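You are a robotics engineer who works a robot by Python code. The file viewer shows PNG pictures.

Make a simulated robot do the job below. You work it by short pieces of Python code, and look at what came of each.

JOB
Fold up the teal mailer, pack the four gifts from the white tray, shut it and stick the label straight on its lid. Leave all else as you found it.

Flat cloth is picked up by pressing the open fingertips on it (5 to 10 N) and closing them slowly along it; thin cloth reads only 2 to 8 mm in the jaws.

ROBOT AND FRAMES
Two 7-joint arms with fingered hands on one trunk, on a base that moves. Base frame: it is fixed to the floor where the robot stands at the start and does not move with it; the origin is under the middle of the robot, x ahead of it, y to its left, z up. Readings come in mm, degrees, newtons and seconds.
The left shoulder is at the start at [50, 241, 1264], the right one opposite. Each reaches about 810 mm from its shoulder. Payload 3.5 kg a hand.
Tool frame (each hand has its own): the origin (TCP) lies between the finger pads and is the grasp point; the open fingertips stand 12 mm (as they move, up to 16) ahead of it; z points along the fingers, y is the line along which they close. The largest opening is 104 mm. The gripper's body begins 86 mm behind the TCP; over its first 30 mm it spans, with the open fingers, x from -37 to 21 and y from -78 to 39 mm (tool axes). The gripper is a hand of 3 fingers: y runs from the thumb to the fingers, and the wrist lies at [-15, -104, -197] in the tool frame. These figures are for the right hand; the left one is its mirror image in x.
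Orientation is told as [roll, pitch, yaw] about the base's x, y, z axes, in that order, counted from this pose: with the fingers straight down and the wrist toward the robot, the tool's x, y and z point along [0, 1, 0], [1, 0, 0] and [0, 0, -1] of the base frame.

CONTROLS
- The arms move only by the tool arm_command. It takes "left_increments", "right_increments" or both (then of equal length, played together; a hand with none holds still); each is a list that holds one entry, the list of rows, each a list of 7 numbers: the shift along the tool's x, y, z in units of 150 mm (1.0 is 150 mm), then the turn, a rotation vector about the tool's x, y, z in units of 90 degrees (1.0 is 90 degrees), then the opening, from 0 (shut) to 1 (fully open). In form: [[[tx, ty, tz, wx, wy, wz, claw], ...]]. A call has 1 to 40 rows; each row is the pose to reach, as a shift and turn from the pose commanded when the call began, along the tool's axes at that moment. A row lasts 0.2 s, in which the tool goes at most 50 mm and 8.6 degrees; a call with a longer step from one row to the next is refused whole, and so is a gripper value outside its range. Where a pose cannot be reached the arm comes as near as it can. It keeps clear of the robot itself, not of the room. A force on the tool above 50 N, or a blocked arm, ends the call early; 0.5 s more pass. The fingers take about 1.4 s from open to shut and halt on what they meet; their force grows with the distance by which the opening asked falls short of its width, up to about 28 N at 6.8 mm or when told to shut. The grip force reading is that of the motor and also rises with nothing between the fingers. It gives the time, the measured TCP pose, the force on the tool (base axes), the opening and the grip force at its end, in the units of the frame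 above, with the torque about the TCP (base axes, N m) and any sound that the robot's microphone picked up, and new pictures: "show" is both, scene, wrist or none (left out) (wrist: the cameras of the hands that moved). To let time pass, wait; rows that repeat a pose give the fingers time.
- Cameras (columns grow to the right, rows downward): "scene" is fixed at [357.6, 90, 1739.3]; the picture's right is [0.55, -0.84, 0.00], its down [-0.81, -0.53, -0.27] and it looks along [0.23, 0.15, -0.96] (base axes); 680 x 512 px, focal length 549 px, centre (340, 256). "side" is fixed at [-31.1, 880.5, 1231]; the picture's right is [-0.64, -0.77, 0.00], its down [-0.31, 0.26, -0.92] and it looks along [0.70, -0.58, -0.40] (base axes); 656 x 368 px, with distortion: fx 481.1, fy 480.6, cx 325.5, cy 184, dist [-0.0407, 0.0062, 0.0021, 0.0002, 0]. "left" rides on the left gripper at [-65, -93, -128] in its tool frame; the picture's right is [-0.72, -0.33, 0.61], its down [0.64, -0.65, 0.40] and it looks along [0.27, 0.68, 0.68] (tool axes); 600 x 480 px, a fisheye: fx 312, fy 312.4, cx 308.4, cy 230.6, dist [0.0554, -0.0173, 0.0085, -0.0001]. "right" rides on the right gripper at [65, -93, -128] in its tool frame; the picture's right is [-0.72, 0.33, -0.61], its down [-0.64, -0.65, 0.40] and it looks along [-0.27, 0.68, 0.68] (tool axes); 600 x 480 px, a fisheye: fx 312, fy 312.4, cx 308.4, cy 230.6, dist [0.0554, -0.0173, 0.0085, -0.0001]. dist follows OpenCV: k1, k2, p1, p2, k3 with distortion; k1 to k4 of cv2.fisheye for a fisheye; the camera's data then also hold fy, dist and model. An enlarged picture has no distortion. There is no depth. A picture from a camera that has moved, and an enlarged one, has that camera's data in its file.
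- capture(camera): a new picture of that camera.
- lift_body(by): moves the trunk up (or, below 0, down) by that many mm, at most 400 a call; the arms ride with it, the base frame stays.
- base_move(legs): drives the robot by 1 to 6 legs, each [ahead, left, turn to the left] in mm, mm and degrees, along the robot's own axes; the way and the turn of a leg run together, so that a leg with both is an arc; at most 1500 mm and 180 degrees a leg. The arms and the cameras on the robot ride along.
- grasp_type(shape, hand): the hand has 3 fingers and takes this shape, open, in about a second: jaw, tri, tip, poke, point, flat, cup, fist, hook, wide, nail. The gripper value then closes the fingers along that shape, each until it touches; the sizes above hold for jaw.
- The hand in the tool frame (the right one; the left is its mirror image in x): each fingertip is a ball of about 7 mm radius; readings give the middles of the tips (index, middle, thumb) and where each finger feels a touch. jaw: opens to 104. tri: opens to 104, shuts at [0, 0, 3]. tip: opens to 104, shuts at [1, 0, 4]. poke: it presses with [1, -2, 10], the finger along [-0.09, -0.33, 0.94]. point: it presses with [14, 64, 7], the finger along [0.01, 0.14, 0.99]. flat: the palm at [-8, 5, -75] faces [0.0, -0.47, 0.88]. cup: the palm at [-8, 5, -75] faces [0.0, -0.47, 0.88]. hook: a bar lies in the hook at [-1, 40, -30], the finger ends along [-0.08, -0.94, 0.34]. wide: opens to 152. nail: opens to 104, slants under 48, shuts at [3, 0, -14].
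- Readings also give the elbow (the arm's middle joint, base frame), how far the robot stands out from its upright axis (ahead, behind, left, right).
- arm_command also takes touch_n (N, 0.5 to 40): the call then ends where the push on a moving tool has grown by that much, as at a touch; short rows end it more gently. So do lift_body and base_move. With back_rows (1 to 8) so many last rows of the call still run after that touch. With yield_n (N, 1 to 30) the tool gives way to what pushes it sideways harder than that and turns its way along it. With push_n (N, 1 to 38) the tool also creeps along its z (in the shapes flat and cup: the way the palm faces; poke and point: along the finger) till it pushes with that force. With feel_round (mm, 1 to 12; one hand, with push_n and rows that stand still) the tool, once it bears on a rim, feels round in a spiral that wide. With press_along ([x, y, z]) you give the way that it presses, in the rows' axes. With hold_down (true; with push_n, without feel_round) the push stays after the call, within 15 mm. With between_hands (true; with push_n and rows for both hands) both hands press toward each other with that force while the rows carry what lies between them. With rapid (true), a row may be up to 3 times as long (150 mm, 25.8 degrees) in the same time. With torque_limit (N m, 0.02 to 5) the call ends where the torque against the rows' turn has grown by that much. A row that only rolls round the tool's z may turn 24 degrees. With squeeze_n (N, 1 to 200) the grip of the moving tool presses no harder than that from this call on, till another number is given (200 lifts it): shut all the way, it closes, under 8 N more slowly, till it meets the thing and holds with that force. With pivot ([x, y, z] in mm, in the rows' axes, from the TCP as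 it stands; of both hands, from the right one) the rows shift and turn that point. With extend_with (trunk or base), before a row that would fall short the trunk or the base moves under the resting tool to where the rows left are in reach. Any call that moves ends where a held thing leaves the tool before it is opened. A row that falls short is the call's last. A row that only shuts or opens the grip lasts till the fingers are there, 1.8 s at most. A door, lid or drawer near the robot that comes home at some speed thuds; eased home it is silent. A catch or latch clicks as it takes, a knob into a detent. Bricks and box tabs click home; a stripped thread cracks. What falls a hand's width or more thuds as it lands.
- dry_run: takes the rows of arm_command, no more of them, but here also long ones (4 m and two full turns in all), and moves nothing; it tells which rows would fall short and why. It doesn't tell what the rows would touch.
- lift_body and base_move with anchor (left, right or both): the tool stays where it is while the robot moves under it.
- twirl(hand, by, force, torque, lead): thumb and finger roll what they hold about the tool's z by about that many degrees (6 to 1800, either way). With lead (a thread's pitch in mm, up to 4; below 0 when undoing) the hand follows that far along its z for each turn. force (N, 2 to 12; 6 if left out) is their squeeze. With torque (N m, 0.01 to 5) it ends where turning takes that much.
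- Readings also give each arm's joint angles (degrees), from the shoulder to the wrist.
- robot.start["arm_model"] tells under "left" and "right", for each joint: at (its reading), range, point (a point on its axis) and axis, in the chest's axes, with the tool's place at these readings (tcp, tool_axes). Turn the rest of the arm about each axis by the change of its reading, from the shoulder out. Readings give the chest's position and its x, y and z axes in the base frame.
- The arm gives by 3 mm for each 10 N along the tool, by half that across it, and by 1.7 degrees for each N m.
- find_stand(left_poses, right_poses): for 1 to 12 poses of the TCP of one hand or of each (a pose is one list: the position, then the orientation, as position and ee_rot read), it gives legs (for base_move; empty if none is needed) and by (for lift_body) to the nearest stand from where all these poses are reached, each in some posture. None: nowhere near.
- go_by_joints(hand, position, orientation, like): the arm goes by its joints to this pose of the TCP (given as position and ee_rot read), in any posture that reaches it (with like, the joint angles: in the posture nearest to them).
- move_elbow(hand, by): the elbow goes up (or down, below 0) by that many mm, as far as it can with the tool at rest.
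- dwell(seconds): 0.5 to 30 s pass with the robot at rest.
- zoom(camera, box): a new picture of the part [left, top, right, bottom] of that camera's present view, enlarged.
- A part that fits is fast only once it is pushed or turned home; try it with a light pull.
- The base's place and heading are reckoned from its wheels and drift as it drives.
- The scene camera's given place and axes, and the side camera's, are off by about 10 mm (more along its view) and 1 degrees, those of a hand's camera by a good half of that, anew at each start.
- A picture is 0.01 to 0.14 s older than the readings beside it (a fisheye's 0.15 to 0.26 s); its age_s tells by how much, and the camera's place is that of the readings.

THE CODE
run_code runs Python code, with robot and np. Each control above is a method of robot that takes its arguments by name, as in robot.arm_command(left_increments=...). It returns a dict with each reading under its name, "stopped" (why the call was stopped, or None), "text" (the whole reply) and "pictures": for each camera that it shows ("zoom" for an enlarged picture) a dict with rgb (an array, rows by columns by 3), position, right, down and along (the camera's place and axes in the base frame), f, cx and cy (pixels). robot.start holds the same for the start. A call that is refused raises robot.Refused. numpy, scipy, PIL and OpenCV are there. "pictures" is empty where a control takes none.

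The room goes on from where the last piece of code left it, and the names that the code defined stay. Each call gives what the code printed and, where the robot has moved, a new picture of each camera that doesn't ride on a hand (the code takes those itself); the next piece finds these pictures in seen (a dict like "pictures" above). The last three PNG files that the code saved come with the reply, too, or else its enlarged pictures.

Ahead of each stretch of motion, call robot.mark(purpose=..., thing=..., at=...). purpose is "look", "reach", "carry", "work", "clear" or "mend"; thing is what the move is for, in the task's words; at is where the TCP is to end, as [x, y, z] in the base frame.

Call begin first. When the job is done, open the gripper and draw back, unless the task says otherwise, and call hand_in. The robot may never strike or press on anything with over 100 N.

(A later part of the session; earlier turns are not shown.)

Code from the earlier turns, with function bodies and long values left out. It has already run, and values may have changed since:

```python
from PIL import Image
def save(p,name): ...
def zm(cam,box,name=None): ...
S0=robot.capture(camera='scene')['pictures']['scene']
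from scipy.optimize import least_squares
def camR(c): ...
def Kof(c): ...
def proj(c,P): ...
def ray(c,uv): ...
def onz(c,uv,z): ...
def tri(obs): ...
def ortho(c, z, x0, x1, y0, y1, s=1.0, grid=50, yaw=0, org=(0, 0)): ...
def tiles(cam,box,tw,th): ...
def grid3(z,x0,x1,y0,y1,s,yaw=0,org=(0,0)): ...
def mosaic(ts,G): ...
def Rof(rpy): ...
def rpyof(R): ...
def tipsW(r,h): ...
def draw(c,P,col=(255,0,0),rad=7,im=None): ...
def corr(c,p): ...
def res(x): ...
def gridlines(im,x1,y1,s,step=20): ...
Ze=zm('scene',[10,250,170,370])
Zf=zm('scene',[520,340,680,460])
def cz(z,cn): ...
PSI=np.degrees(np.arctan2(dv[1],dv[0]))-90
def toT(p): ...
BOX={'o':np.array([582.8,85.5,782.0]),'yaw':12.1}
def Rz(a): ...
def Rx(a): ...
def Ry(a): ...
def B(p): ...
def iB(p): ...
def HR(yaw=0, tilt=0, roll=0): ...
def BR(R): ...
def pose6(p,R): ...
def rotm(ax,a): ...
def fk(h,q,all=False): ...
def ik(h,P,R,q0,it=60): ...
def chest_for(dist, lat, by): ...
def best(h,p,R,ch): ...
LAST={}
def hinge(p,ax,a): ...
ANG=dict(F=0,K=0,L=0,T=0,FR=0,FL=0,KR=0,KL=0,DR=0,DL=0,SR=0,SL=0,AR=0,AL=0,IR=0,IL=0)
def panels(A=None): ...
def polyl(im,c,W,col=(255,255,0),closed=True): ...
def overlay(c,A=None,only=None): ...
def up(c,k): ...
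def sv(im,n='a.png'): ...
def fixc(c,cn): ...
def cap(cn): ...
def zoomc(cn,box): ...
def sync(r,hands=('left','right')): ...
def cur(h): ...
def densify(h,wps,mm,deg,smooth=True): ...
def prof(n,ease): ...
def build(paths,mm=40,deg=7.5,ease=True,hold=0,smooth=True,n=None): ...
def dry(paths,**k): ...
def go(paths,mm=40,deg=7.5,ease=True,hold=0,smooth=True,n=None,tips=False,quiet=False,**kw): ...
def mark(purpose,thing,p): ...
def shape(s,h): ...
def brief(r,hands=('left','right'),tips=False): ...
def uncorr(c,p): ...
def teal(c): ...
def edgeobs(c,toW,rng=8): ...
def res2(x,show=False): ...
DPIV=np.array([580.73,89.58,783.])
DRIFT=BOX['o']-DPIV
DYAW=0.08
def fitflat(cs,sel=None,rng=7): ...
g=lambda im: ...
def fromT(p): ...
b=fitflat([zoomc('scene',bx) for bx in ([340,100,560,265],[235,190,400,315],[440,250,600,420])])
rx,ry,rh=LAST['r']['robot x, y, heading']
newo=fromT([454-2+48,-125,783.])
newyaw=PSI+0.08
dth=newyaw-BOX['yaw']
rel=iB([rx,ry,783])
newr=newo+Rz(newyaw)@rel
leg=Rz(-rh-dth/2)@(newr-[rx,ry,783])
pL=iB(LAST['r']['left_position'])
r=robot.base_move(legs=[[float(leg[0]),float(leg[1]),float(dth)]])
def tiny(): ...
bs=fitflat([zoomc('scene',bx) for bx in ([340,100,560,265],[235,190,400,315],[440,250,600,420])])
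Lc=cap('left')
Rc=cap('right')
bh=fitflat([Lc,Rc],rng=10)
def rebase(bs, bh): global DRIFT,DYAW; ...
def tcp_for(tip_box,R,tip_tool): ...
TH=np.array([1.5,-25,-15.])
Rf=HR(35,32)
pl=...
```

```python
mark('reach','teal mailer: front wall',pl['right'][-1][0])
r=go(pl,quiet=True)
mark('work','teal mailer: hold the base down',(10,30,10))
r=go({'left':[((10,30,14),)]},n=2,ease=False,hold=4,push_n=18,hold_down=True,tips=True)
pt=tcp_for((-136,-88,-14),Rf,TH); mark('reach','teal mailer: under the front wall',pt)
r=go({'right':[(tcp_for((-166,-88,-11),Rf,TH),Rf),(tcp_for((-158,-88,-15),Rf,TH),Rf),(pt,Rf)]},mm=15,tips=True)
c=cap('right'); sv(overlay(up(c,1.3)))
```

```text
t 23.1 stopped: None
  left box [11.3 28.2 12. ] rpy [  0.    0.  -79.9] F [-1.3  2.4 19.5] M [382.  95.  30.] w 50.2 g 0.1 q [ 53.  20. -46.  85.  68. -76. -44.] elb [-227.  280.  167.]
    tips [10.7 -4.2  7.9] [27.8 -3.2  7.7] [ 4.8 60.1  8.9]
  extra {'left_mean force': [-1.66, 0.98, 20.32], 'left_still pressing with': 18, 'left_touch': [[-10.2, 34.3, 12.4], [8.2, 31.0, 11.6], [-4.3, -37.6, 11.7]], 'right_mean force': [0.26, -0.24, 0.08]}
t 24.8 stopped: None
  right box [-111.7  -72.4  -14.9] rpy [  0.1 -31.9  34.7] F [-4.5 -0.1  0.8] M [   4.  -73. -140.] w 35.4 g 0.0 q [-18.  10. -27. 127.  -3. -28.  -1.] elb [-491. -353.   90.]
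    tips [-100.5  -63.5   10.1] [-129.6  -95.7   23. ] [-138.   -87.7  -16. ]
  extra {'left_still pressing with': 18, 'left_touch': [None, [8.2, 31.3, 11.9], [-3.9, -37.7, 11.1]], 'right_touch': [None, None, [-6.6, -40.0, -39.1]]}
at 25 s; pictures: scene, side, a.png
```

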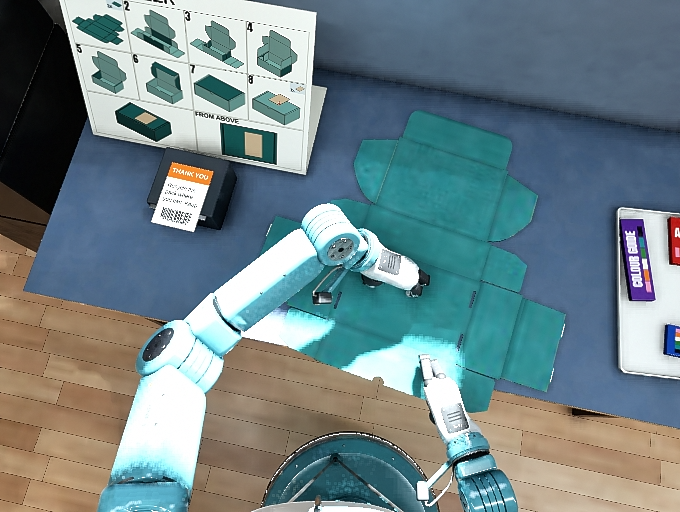

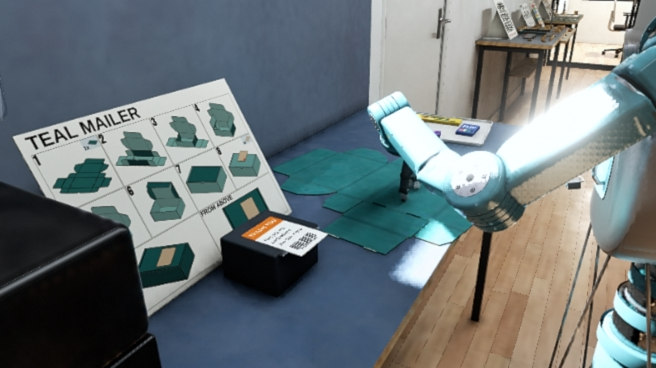

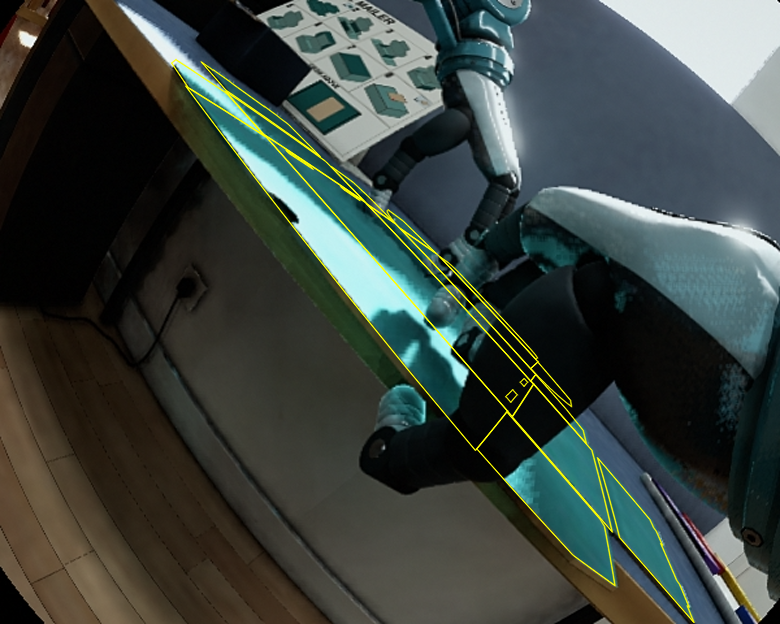

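```python
def Ftip(phi,s,v,off=9):
    a=np.radians(phi); return np.array([-77.5-s*np.cos(a)-off*np.sin(a),v,-1.5+s*np.sin(a)-off*np.cos(a)])
def Fwp(phi):
    R=HR(np.interp(phi,[0,118],[35,15]),np.interp(phi,[0,30,60,90,118],[32,22,12,5,0]))
    return (tcp_for(Ftip(phi,np.interp(phi,[0,90,118],[62,58,56]),-88),R,TH),R)
mark('work','teal mailer: fold the front wall up',Fwp(118)[0])
r=go({'right':[Fwp(a) for a in (3,15,30,45,60,75,90,105,118)]},mm=14,hold=3,tips=True)
c1=cap('right')
r=go({'right':[Fwp(a) for a in (100,80)]},mm=14,hold=2,tips=True)
c2=cap('right'); sv(np.hstack([overlay(c1,{'F':118},['F','FL','FR','base']),overlay(c2,{'F':90},['F','FL','FR','base'])]))
```

```text
t 27.9 stopped: None
  right box [-35.8 -82.9  36.3] rpy [-0.3 -0.1 14.9] F [-3.1  0.1  1.3] M [-7. 12.  0.] w 35.5 g 0.1 q [ 23.   4. -36. 122.  -7. -98.  26.] elb [-288. -293.   76.]
    tips [-11.6 -75.4  50. ] [-37.2 -92.2  83.3] [-60.9 -87.5  51.5]
  extra {'left_mean force': [-0.09, 1.56, 18.16], 'left_still pressing with': 18, 'left_touch': [None, [8.4, 30.9, 12.5], [-4.0, -36.0, 12.2]], 'right_mean force': [-4.04, -1.28, 0.4], 'right_touch': [None, None, [-1.2, -19.8, -7.3]]}
t 30.0 stopped: None
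  right box [-70.2 -79.   42.2] rpy [ 0.2 -7.5 21.3] F [-1.6 -0.4 -0.6] M [ 12.   7. -50.] w 36.3 g 0.1 q [ 19.  13. -43. 133.  -7. -91.  30.] elb [-305. -345.   75.]
    tips [-48.9 -69.7  59.1] [-76.1 -91.   88.3] [-97.6 -87.4  53.1]
  extra {'left_mean force': [0.09, 1.25, 18.21], 'left_still pressing with': 18, 'left_touch': [[-9.8, 34.6, 11.8], None, [-4.0, -37.0, 12.0]], 'right_mean force': [-1.07, -0.24, -0.05], 'right_touch': [None, None, [-1.2, -20.7, -16.0]]}
at 30 s; pictures: scene, side, a.png
```

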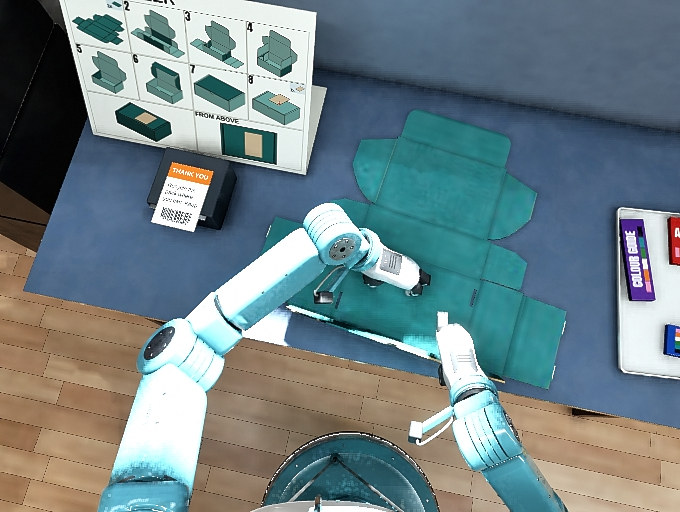

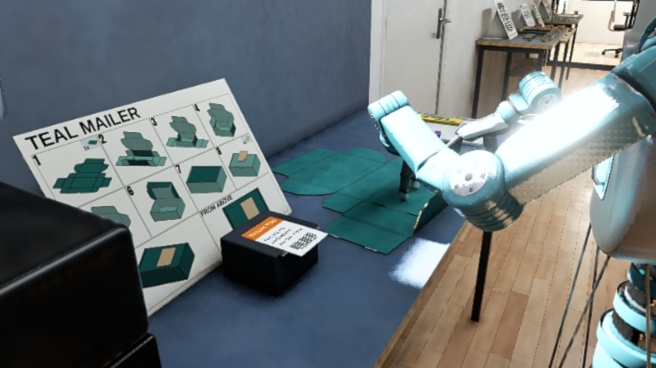

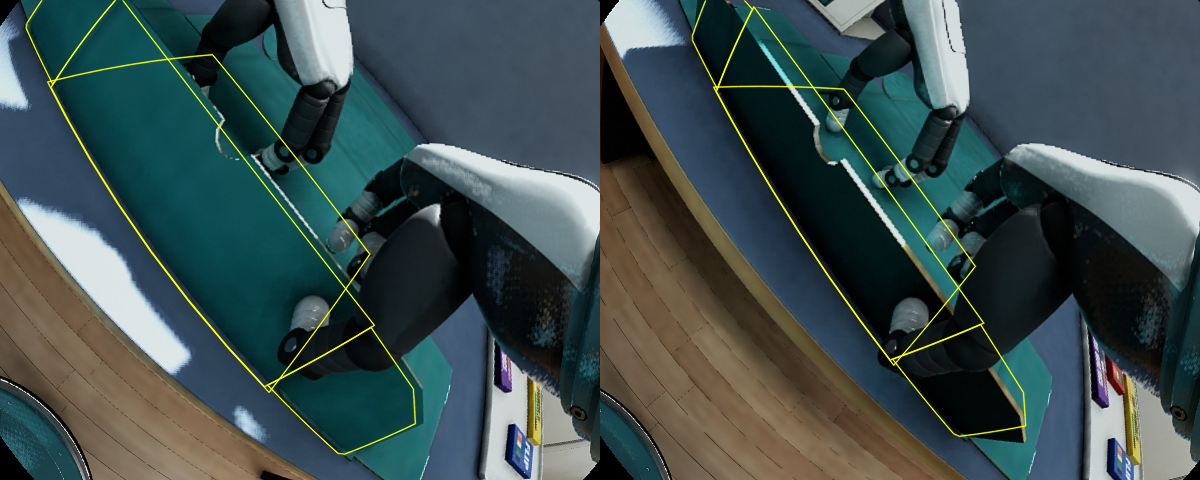

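```python
def setbox(b): BOX['o']=np.array([b[0],b[1],783.]); BOX['yaw']=float(b[2])
setbox(fitflat([zoomc('scene',bx) for bx in ([340,100,560,265],[235,190,400,315],[440,250,600,420])],rng=10)); tiny()
def Fwp(phi):
    R=HR(np.interp(phi,[0,118,150],[35,15,12]),np.interp(phi,[0,30,60,90,118,150],[32,22,12,5,0,-3]))
    return (tcp_for(Ftip(phi,np.interp(phi,[0,90,118],[62,58,56]),-88,np.interp(phi,[90,150],[9,10.5])),R,TH),R)
mark('work','teal mailer: crease the front wall',Fwp(148)[0])
r=go({'right':[Fwp(a) for a in (95,110,125,137,148)]},mm=14,hold=4,tips=True)
r=robot.dwell(seconds=2); print(r['right_mean force'])
c1=cap('right')
r=go({'right':[Fwp(a) for a in (135,118,100,82)]},mm=16,hold=3,tips=True)
c2=cap('right'); sv(np.hstack([overlay(c1,{'F':148},['F','FL','FR','base']),overlay(c2,{'F':90},['F','FL','FR','base'])]))
```

```text
n 149 rms 0.27 shift [ 1.8 -1.   0. ] dyaw 0.81
t 32.7 stopped: None
  right box [-12.2 -83.6  23.4] rpy [ 0.2  2.7 12.4] F [-9.7 -1.4 10.1] M [-46. 145. -20.] w 37.0 g 0.0 q [ 35.  13. -44. 115.   6. -96.  40.] elb [-234. -333.  102.]
    tips [ 12.9 -77.2  35.9] [-11.7 -92.8  70.5] [-37.5 -88.5  39.1]
  extra {'left_mean force': [2.87, 1.83, 17.01], 'left_still pressing with': 18, 'left_touch': [[-10.0, 34.0, 11.6], [7.2, 31.2, 11.8], [-2.1, -35.9, 11.2]], 'right_mean force': [-8.47, -3.68, 9.99], 'right_touch': [None, None, [-3.0, -20.5, -7.4]]}
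[-7.54, -4.89, 10.8]
t 37.0 stopped: None
  right box [-66.9 -78.8  41.1] rpy [-0.1 -6.8 20.9] F [-0.3 -0.9  0.8] M [-17. -27.   0.] w 35.5 g 0.0 q [ 27.  20. -50. 131.  -1. -92.  40.] elb [-271. -368.   90.]
    tips [-45.3 -69.5  57.7] [-72.4 -90.3  87.3] [-93.6 -86.6  52.6]
  extra {'left_mean force': [3.37, -0.45, 16.43], 'left_still pressing with': 18, 'left_touch': [[-9.4, 33.7, 12.1], [6.4, 31.2, 11.4], [-3.9, -37.0, 12.8]], 'right_mean force': [-0.1, -0.24, -0.28]}
at 37 s; pictures: scene, side, t.png, a.png
```

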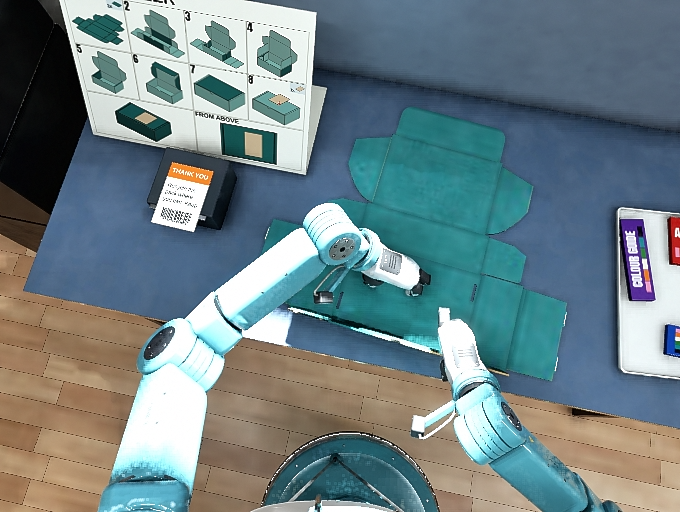

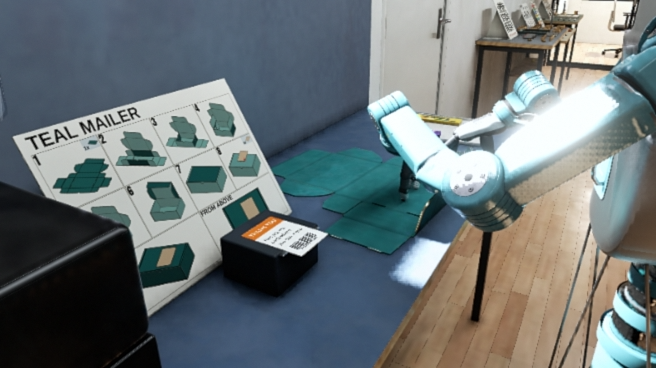

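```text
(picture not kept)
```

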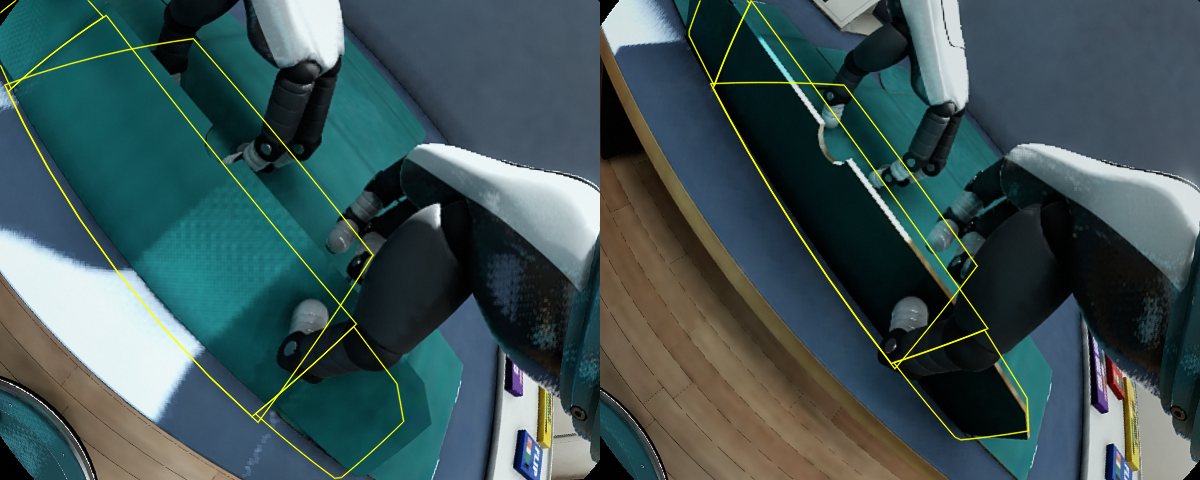

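```python
zs=[zoomc('scene',bx) for bx in ([335,95,560,265],[235,190,400,315],[440,240,600,420])]
BOX['yaw']+=2.0
setbox(fitflat(zs,rng=12)); setbox(fitflat(zs,rng=6)); print(BOX)
sv(overlay(zoomc('scene',[250,90,600,400]),{'F':84}),'b.png')
def onplane(c,uv,axis,val):
    o,d=ray(c,uv); o=iB(o); d=d@Rz(BOX['yaw']); return o+d*(val-o[axis])/d[axis]
Zr=zoomc('right',[60,0,460,460]); sv(np.hstack([overlay(Zr,{'F':84},['F','FL','FR']),overlay(up(c1,1.25),{'F':135},['F','FL','FR'])[:600]]),'a.png')
```

```text
n 148 rms 1.15 shift [ 5.  -0.5  0. ] dyaw 0.17
n 155 rms 0.24 shift [ 0. -0.  0.] dyaw 0.0
{'o': array([584.2,  91.6, 783. ]), 'yaw': 16.15867652905093}
at 37 s; pictures: b.png, a.png
```

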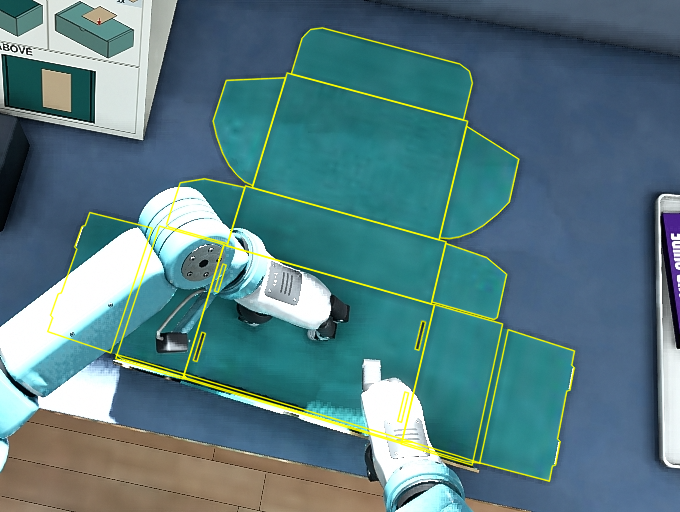

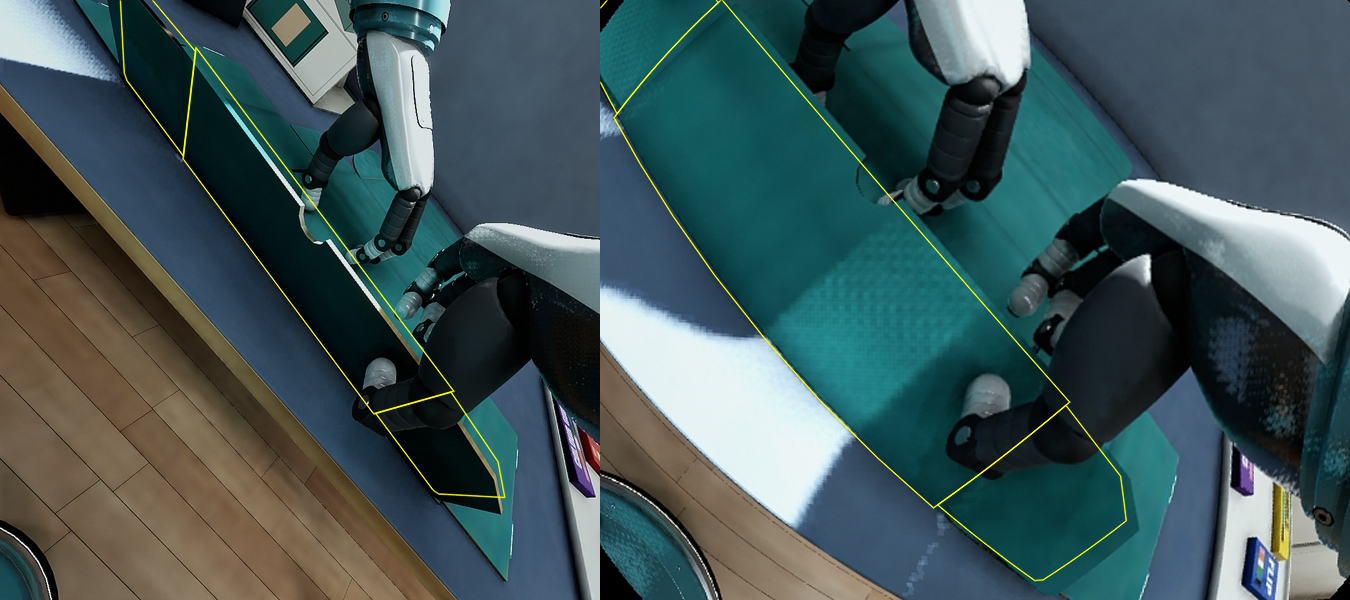

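```python
def fitang(obs,names,A0=None,off=0):
    # obs: (camera, pixel, panel, (u,v) or ((u,v),(u,v)) in the flat blank)
    def P(pan,A,uv): return B((panels(A)['_'+pan]@np.array([uv[0],uv[1],off,1]))[:3])
    def f(x):
        A=dict(A0 or {}); A.update(dict(zip(names,x))); r=[]
        for c,px,pan,q in obs:
            o,d=ray(c,px)
            if np.ndim(q)==1: r+=list(np.cross(P(pan,A,q)-o,d))
            else:
                a,b_=P(pan,A,q[0]),P(pan,A,q[1]); n=np.cross(b_-a,d); r.append((a-o)@n/np.linalg.norm(n))
        return np.array(r)
    s=least_squares(f,[(A0 or {}).get(n,ANG[n]) for n in names]); print(dict(zip(names,s.x.round(1))),'res',np.abs(s.fun).max().round(1)); return dict(zip(names,s.x))
top=((-151.5,-100),(-151.5,100))
fitang([(Zr,p,'F',top) for p in [(235,108),(297,197),(335,246),(376,302)]]+[(Zr,(501,512),'FR',(-134,-187)),(Zr,(491,467),'FR',(-146.5,-162))],['F','FR'],{'F':80},off=-1.5)
ANG['F']=77
E1=onz(fixc(Ze,'scene'),(57,175),779.5); E3=onz(fixc(Zf,'scene'),(680,377),779.5); print(iB(E1),iB(E3))
ed=(E1-E3)/np.linalg.norm(E1-E3); TYAW=np.degrees(np.arctan2(ed[1],ed[0]))-90; en=Rz(TYAW)[:,0]
rx,ry,rh=LAST['r']['robot x, y, heading']; rp=np.array([rx,ry,783.])
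newo=rp+en*((E1-rp)@en+50); newo[2]=783; print(TYAW,newo,(newo-rp)@en,iB(newo))
def inNew(p,R): return (iB(newo+Rz(TYAW)@np.array(p,float)),Rz(TYAW-BOX['yaw'])@R)
Rp=HR(0,13); wp=lambda w:(-79-w*0.23,0,w)
pl={'left':[((5,28,50),HR(-70)),((-60,15,105),HR(-25,8),60),(wp(100),Rp,60),(wp(42),Rp,40),inNew(wp(42),Rp),inNew((-68,0,0),HR(0,10))]}
dry(pl); tiny()
```

```text
{'F': np.float64(80.8), 'FR': np.float64(-2.2)} res 2.5
[-186.4  660.2   -3.5] [ -84.8 -493.2   -3.5]
21.19234505723746 [512.6  61.3 783. ] 418.491366250435 [-77.2  -9.2   0. ]
18 rows: left hand would fall short: row 15, 16, 17, 18 (row 15: the arm would meet the robot's body; short by 19.0 mm and 1.0 degrees; the last pose is in reach with the trunk moved by 50.0 mm; with extend_with the robot looks for a place from which the rows are in reach)
left fingertips at the last pose, as now bent (base frame): [[480.0, 46.0, 774.0], [474.0, 61.0, 774.0], [419.0, 27.0, 764.0]]
at 37 s; pictures: scene, side, t.png
```

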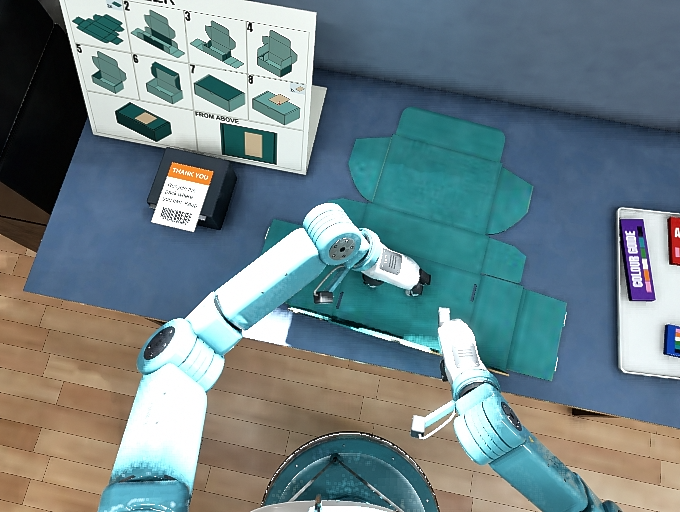

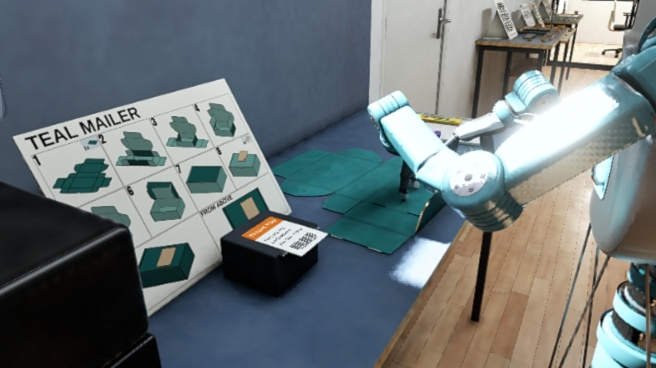

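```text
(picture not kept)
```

```python
ANG['F']=80
for v0,tl in ((45,10),(70,10),(45,3)):
    Rp=HR(0,tl); wp=lambda w:(-79-w*0.176,v0,w)
    pl={'left':[((5,30,50),HR(-70)),((-60,v0,105),HR(-25,6),60),(wp(100),Rp,60),(wp(42),Rp,40),inNew(wp(42),Rp),inNew((-68,v0,0),HR(0,10))]}
    out,_=build(pl); print(v0,tl,robot.dry_run(**out)['text'].split('\n')[0])
for p,R in [((125-99*.34,-100-99*.94,-25),HR(70,16)),((56,-200,10),HR(90,14))]:
    out,_=build({'right':[((-70,-90,120),HR(25,5)),((-20,-260,100),HR(70,10)),inNew(p,R)]}); print(robot.dry_run(**out)['text'].split('\n')[0])
tiny()
```

```text
45 10 left hand would fall short: row 16, 17, 18 (row 16: the arm would meet the robot's body; short by 37.0 mm and 2.0 degrees; the last pose is in reach with the trunk moved by 50.0 mm; with extend_with the robot looks for a place from which the rows are in reach)
70 10 left hand would fall short: row 16, 17 (row 16: the arm would meet the robot's body; short by 29.0 mm and 2.0 degrees; another posture of the arm reaches the last pose; with extend_with the robot looks for a place from which the rows are in reach)
45 3 left hand would fall short: row 16, 17, 18 (row 16: the arm would meet the robot's body; short by 20.0 mm and 1.0 degrees; the last pose is in reach with the trunk moved by 50.0 mm; with extend_with the robot looks for a place from which the rows are in reach)
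every row is in reach
every row is in reach
at 37 s; pictures: scene, side, t.png
```

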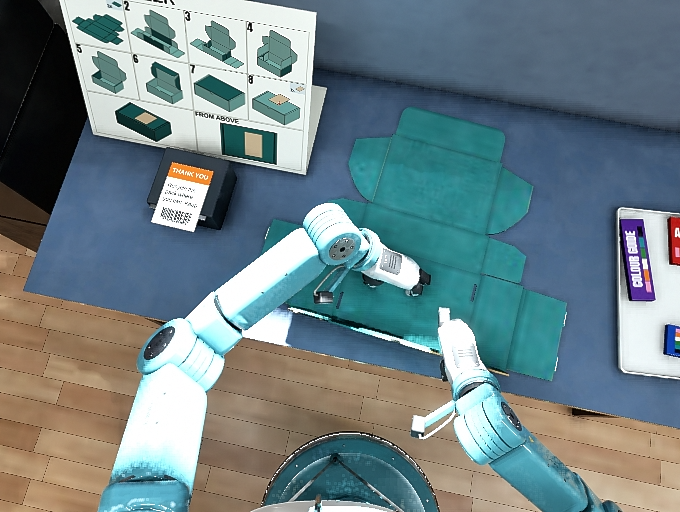

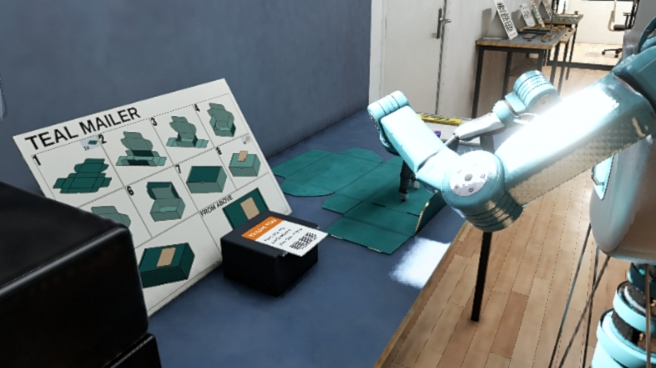

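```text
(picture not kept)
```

```python
mark('clear','teal mailer',(10,30,72))
r=robot.lift_body(by=60); sync(r); brief(r,tips=True); print(iB(r['chest position']))
for v0,tl in ((20,10),(45,10)):
    Rp=HR(0,tl); wp=lambda w:(-79-w*0.176,v0,w)
    pl={'left':[((-40,v0,105),HR(-35,5),60),(wp(100),Rp,60),(wp(42),Rp,40),inNew(wp(42),Rp),inNew((-68,v0,0),HR(0,10))]}
    out,_=build(pl); print(v0,tl,robot.dry_run(**out)['text'].split('\n')[0])
for p,R in [((125-99*.34,-100-99*.94,-25),HR(70,16)),((130-99*.17,-100-99*.98,-25),HR(80,16)),((56,-200,10),HR(90,14))]:
    out,_=build({'right':[((-20,-260,100),HR(70,10)),inNew(p,R)]}); print(robot.dry_run(**out)['text'].split('\n')[0])
tiny()
```

```text
t 38.3 stopped: None
  left box [ 4.9 31.1 60.1] rpy [ -0.4  -0.1 -83.1] F [-0.1  0.6 -0.3] M [ 0.  0. 20.] w 50.3 g 0.0 q [ 50.  16. -44.  78.  67. -77. -49.] elb [-234.  278.  225.]
    tips [ 2.7 -1.1 56.5] [19.5  0.7 55.8] [ 0.5 64.6 57.4]
  right box [-74.  -76.4 100.8] rpy [-0.1 -6.9 18.7] F [ 0.5 -0.6  0.6] M [-7. 12. 40.] w 35.7 g 0.1 q [ 16.  10. -38. 128.  -5. -90.  25.] elb [-344. -309.  133.]
    tips [-52.1 -68.  117.4] [-80.  -87.7 147. ] [-101.   -83.2  112.2]
[-450.8  -42.3  426.5]
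20 10 left hand would fall short: row 16, 17 (row 16: the arm would meet the robot's body; short by 22.0 mm and 1.0 degrees; another posture of the arm reaches the last pose; with extend_with the robot looks for a place from which the rows are in reach)
45 10 left hand would fall short: row 16 (row 16: the arm would meet the robot's body; short by 16.0 mm and 1.0 degrees; another posture of the arm reaches the last pose; with extend_with the robot looks for a place from which the rows are in reach)
every row is in reach
every row is in reach
every row is in reach
at 38 s; pictures: scene, side, t.png
```

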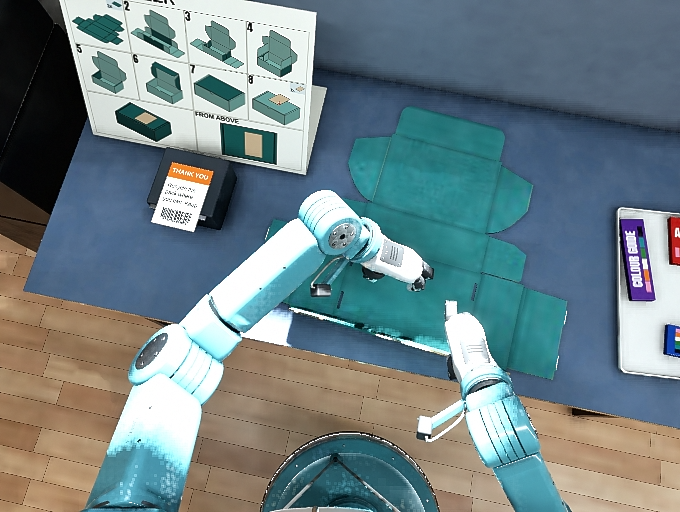

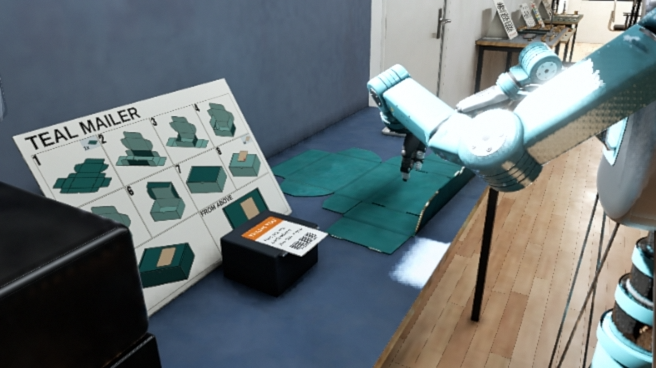

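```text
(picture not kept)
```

```python
v0=35; Rp=HR(0,6); wp=lambda w:(-79-w*0.176,v0,w)
pR,RR=inNew((70,-330,75),HR(75,16))
mark('reach','teal mailer: front wall',wp(95))
r=go({'left':[((-30,v0,100),HR(-45,3),56),(wp(98),Rp,56)],'right':[((-60,-170,105),HR(40,10)),(pR,RR)]})
r=shape('flat','right'); brief(r,['right'],tips=True)
for tl,w in ((6,42),(0,42),(6,25)):
    Rq=HR(0,tl)
    out,_=build({'left':[(wp(w),Rq,40),inNew(wp(w),Rq),inNew((-68,v0,0),HR(0,8))]}); print(v0,tl,robot.dry_run(**out)['text'].split('\n')[0])
uv=proj(fixc(S0,'scene'),tipsW(r,'right')[0])[0]; Za=zoomc('scene',[uv[0]-40,uv[1]-60,uv[0]+130,uv[1]+70]); save(Za,'a.png')
c=cap('right'); save(c,'b.png')
```

```text
t 41.9 stopped: None
  left box [-96.2  35.   97.1] rpy [-0.  -6.3  0.1] F [ 0.6 -0.5  0.2] M [ 16. -15.  10.] w 55.1 g 0.1 q [ 19.  11. -47. 128. -14. -98.  42.] elb [-361.  240.  134.]
  right box [  21.2 -331.8   74.5] rpy [ -0.1 -16.2  80.1] F [-0.6  0.1 -0.2] M [29. -8. 20.] w 35.7 g 0.1 q [ 36.  44. -18.  70.  99. -82. -81.] elb [-270. -477.  244.]
t 42.8 stopped: None
  right box [  21.1 -331.8   74.4] rpy [ -0.1 -16.2  80.1] F [ 0.5  0.1 -0.5] M [28. 23.  0.] w 96.1 g 0.0 q [ 36.  44. -18.  70.  99. -82. -81.] elb [-270. -477.  244.]
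[[11.2, 94.7, -23.7], [-10.8, 99.0, -12.3], [48.0, 52.9, -46.7]]
t 42.8 stopped: None
  right box [  21.1 -331.8   74.4] rpy [ -0.1 -16.2  80.1] F [ 0.5  0.1 -0.5] M [28. 23.  0.] w 96.1 g 0.0 q [ 36.  44. -18.  70.  99. -82. -81.] elb [-270. -477.  244.]
    tips [  24.4 -246.8  123.6] [  47.4 -243.4  113.8] [ -19.8 -286.4  133.9]
35 6 left hand would fall short: row 4 (row 4: the arm would meet the robot's body; short by 9.0 mm and 1.0 degrees; another posture of the arm reaches the last pose; with extend_with the robot looks for a place from which the rows are in reach)
35 0 every row is in reach
35 6 every row is in reach
Traceback (most recent call last):
  File "code36", line 10, in <module>
    uv=proj(fixc(S0,'scene'),tipsW(r,'right')[0])[0]; Za=zoomc('scene',[uv[0]-40,uv[1]-60,uv[0]+130,uv[1]+70]); save(Za,'a.png')
                                                         ~~~~~^^^^^^^^^^^^^^^^^^^^^^^^^^^^^^^^^^^^^^^^^^^^^^^^
  File "code17", line 13, in zoomc
    def zoomc(cn,box): return fixc(zm(cn,box),cn)
                                   ~~^^^^^^^^
  File "code2", line 3, in zm
    z=robot.zoom(camera=cam,box=[int(b) for b in box])['pictures']['zoom']
      ~~~~~~~~~~^^^^^^^^^^^^^^^^^^^^^^^^^^^^^^^^^^^^^^
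Refused: 705 is not a number from 0 to 680
at 43 s; pictures: scene, side
```

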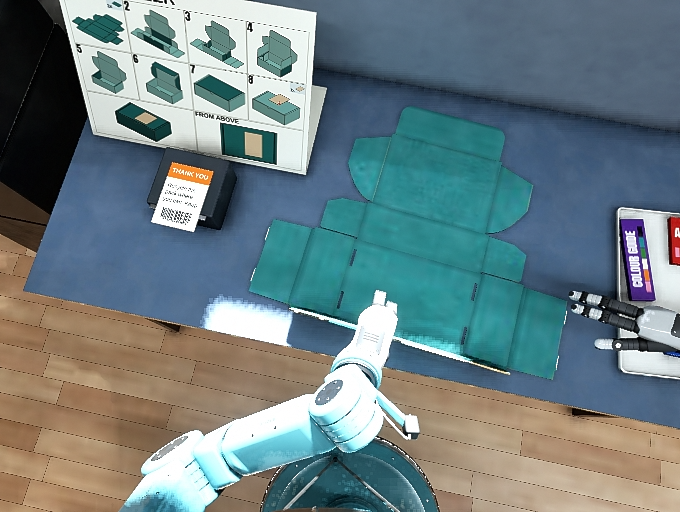

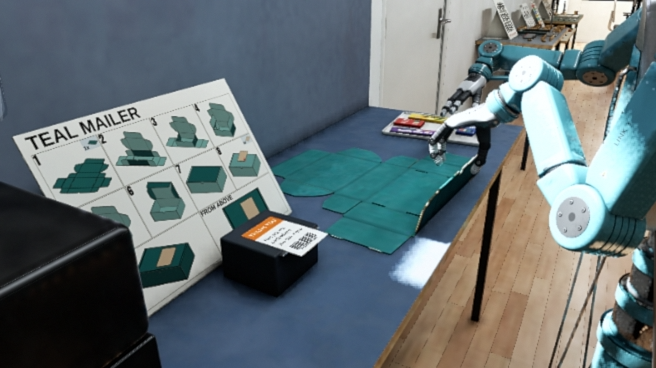

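```python
def zoomat(cn,P,w,h=None):
    c=cap(cn); uv=proj(c,P)[0]; H,W=c['rgb'].shape[:2]; h=h or w*H/W
    x0=np.clip(uv[0]-w/2,0,W-w); y0=np.clip(uv[1]-h/2,0,H-h); return zoomc(cn,[x0,y0,x0+w,y0+h])
zs=[zoomc('scene',bx) for bx in ([335,95,560,265],[235,190,400,315],[440,240,600,420])]; setbox(fitflat(zs,rng=6))
Rp=HR(0,6); mark('reach','teal mailer: pinch the front wall',wp(30))
r=go({'left':[(wp(30),Rp,40)]},mm=30,quiet=True)
r=go({'left':[(None,None,0)]},n=1,ease=False,hold=2,squeeze_n=18,tips=True); print(r['right_fingertips'])
T=tipsW(r,'right')
Za=zoomat('scene',T.mean(0)+[20,-50,0],130); Zb=zoomat('side',T.mean(0)+[20,-70,20],110)
sv(draw(Za,T),'a.png'); sv(draw(Zb,T),'b.png'); c=cap('right'); sv(draw(c,T),'c.png')
```

```text
n 179 rms 0.22 shift [ 1.3 -0.5  0. ] dyaw 0.3
t 46.4 stopped: None
  left box [-83.1  36.1  31.3] rpy [ 0.  -6.3 -0.1] F [0.5 1.  0.1] M [ 31. -72.  70.] w 0.1 g 18.5 q [ 16.  13. -48. 118. -16. -83.  46.] elb [-383.  252.  134.]
    tips [-81.   28.9  27.5] [-79.8  46.4  28.1] [-92.3  35.4  27.2]
  extra {'left_mean force': [0.11, 0.18, 0.05], 'left_touch': [[-8.2, -2.0, 4.8], [10.2, -2.1, 4.5], [-1.2, -6.1, 2.2]], 'right_mean force': [-0.1, 0.03, -0.02]}
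[[12.2, 95.9, -24.2], [-10.5, 106.1, -19.2], [41.1, 56.6, -47.1]]
at 46 s; pictures: scene, side, a.png, b.png, c.png
```

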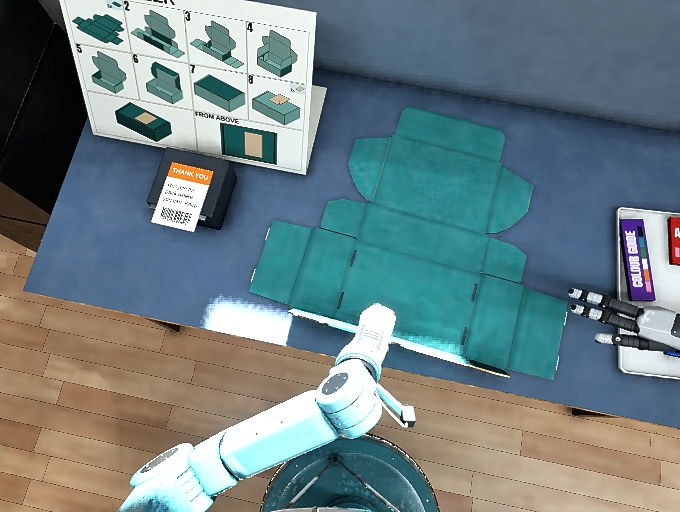

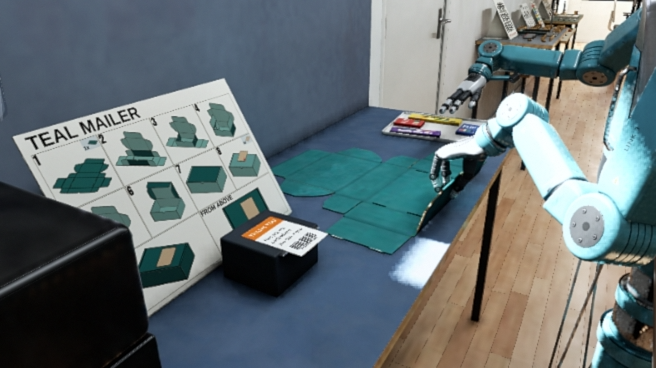

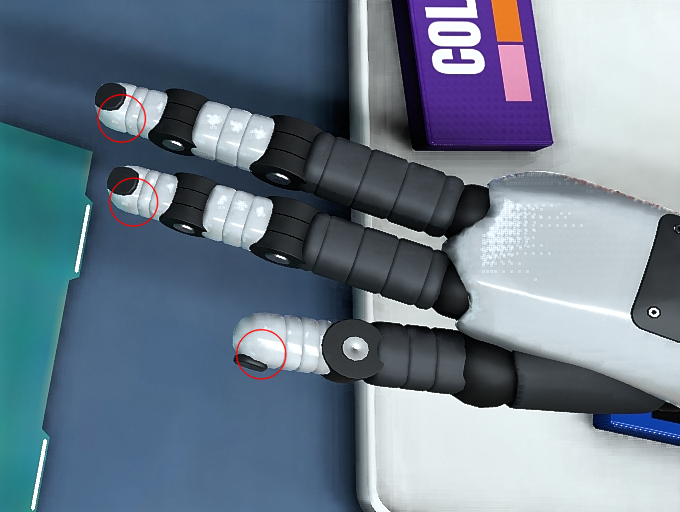

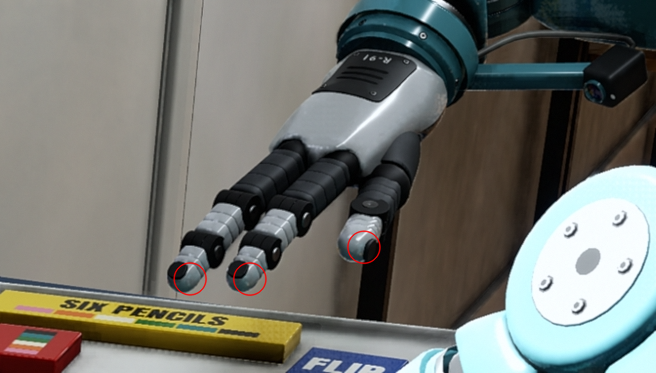

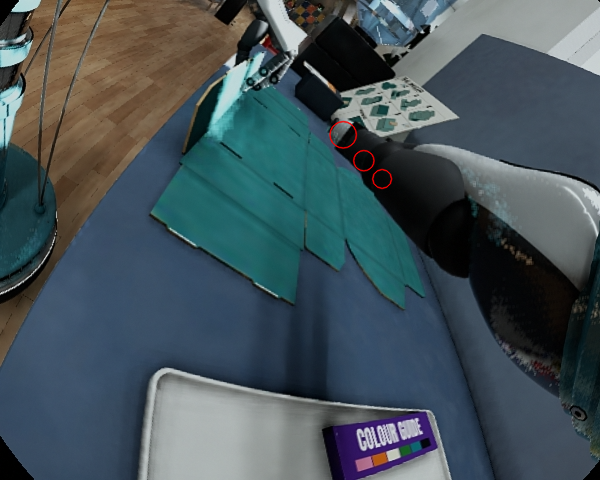

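```python
p,R=cur('left'); pN,RN=inNew(p,R)
mark('carry','teal mailer: to the table edge',pN)
r=go({'left':[(pN+[0,0,0.5],RN)]},mm=18,hold=1)
BOX['o']=newo.copy(); BOX['yaw']=TYAW
zs=[zoomc('scene',bx) for bx in ([335,125,560,300],[235,215,400,350],[440,270,600,450])]; setbox(fitflat(zs,rng=12)); setbox(fitflat(zs,rng=6))
print(iB(E1),iB(E3)); brief(r,tips=True)
sv(overlay(zoomc('scene',[230,110,620,440])))
```

```text
t 48.1 stopped: None
  left box [-163.9   20.3   32.2] rpy [-0.1 -6.5  4.6] F [ 0.8 -0.1  0. ] M [22.  4.  0.] w 0.1 g 18.2 q [  5.  12. -56. 126. -31. -90.  52.] elb [-439.  246.  125.]
  extra {'left_touch': [[-8.1, -2.8, 3.9], [10.6, -1.8, 4.4], [-1.0, -6.1, 2.2]]}
n 85 rms 3.04 shift [-2.1 -5.   0. ] dyaw -2.76
n 155 rms 0.19 shift [ 0.1 -0.4  0. ] dyaw -0.06
[-81.5 678.5  -3.5] [ -24.6 -478.    -3.5]
t 48.1 stopped: None
  left box [-82.6  36.8  32.2] rpy [-0.1 -6.5  2.7] F [ 0.8 -0.2  0. ] M [22.  3.  0.] w 0.1 g 18.2 q [  5.  12. -56. 126. -31. -90.  52.] elb [-350.  271.  125.]
    tips [-80.9  28.5  27.7] [-80.1  47.7  28.3] [-91.9  36.3  28.2]
  right box [  87.6 -320.6   74.5] rpy [ -0.1 -16.4  77.9] F [-0.4  0.7  0. ] M [-9.  3. 30.] w 96.1 g 0.1 q [ 36.  44. -18.  70.  99. -82. -81.] elb [-208. -454.  241.]
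    tips [  93.4 -234.8  124.8] [ 118.  -228.6  122.9] [  55.9 -271.9  135.6]
  extra {'left_touch': [[-8.1, -2.8, 3.9], [10.6, -1.8, 4.4], [-1.0, -6.1, 2.2]]}
at 48 s; pictures: scene, side, a.png
```

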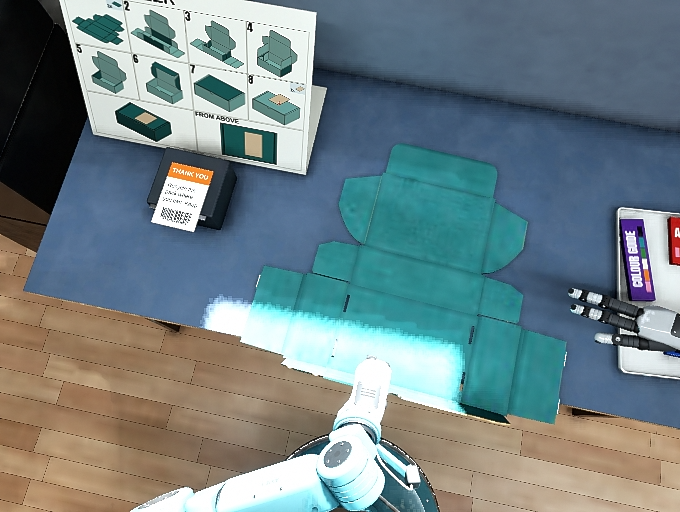

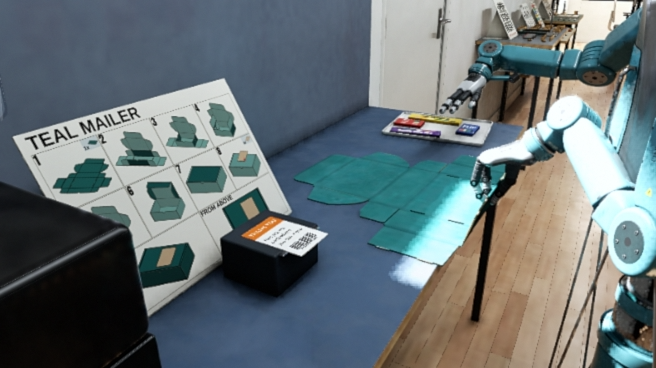

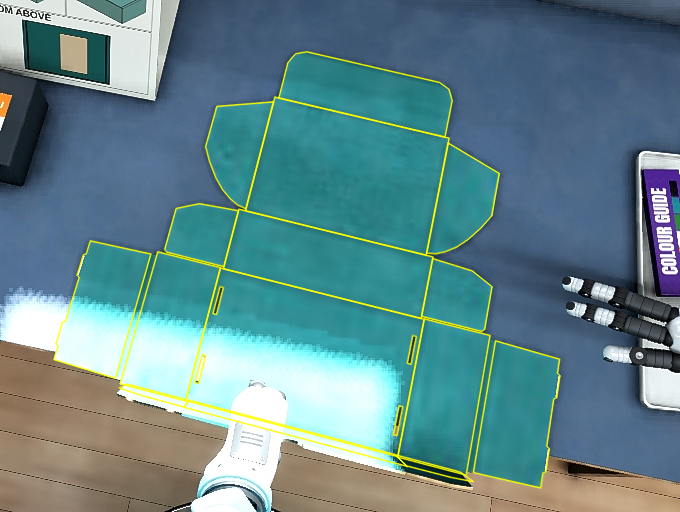

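```python
THF=np.array([41,56.6,-47.])
def Ktip(phi,s,v,off=10.5):
    a=np.radians(phi); return np.array([77.5+s*np.cos(a)+off*np.sin(a),v,-1.5+s*np.sin(a)-off*np.cos(a)])
def Kwp(phi):
    R=HR(np.interp(phi,[35,60,90,110],[68,74,84,90]),8); return (tcp_for(Ktip(phi,55,-102),R,THF),R)
Ri=HR(68,8); pre=(tcp_for((130,-240,29),Ri,THF),Ri); ins=(tcp_for((127,-102,28),Ri,THF),Ri)
out,_=build({'right':[pre,ins]+[Kwp(a) for a in (50,65,80,95,110,130)]}); print(robot.dry_run(**out)['text'].split('\n')[0])
p,R=cur('left'); LP0=(p.copy(),R.copy())
mark('work','teal mailer: tip it over the table edge',(-90,p[1],20))
r=go({'left':[((-85,p[1],27.5),HR(2.7,7.5)),((-90,p[1],20),HR(2.7,10))]},mm=4,hold=2,tips=True)
c=cap('right'); save(up(c,1.3),'a.png'); Zb=zoomc('side',[280,130,520,270]); save(Zb,'b.png')
```

```text
every row is in reach
t 48.6 stopped: None
  left box [-82.3  37.   32.2] rpy [-0.1 -6.5  2.7] F [-0.9  0.4  0.6] M [ -6. -19.  10.] w 0.1 g 18.1 q [  5.  12. -56. 126. -31. -90.  52.] elb [-350.  271.  125.]
    tips [-80.6  28.6  27.7] [-79.9  47.8  28.3] [-91.6  36.4  28.2]
  extra {'left_touch': [[-7.1, -2.5, 4.1], [10.6, -2.1, 4.1], [-1.5, -5.5, 1.5]], 'left hand out of reach, approached as far as the arm can': "row 2 (row 2: the arm would meet the robot's body; short by 6.0 mm and 2.0 degrees)"}
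at 49 s; pictures: scene, side, a.png, b.png
```

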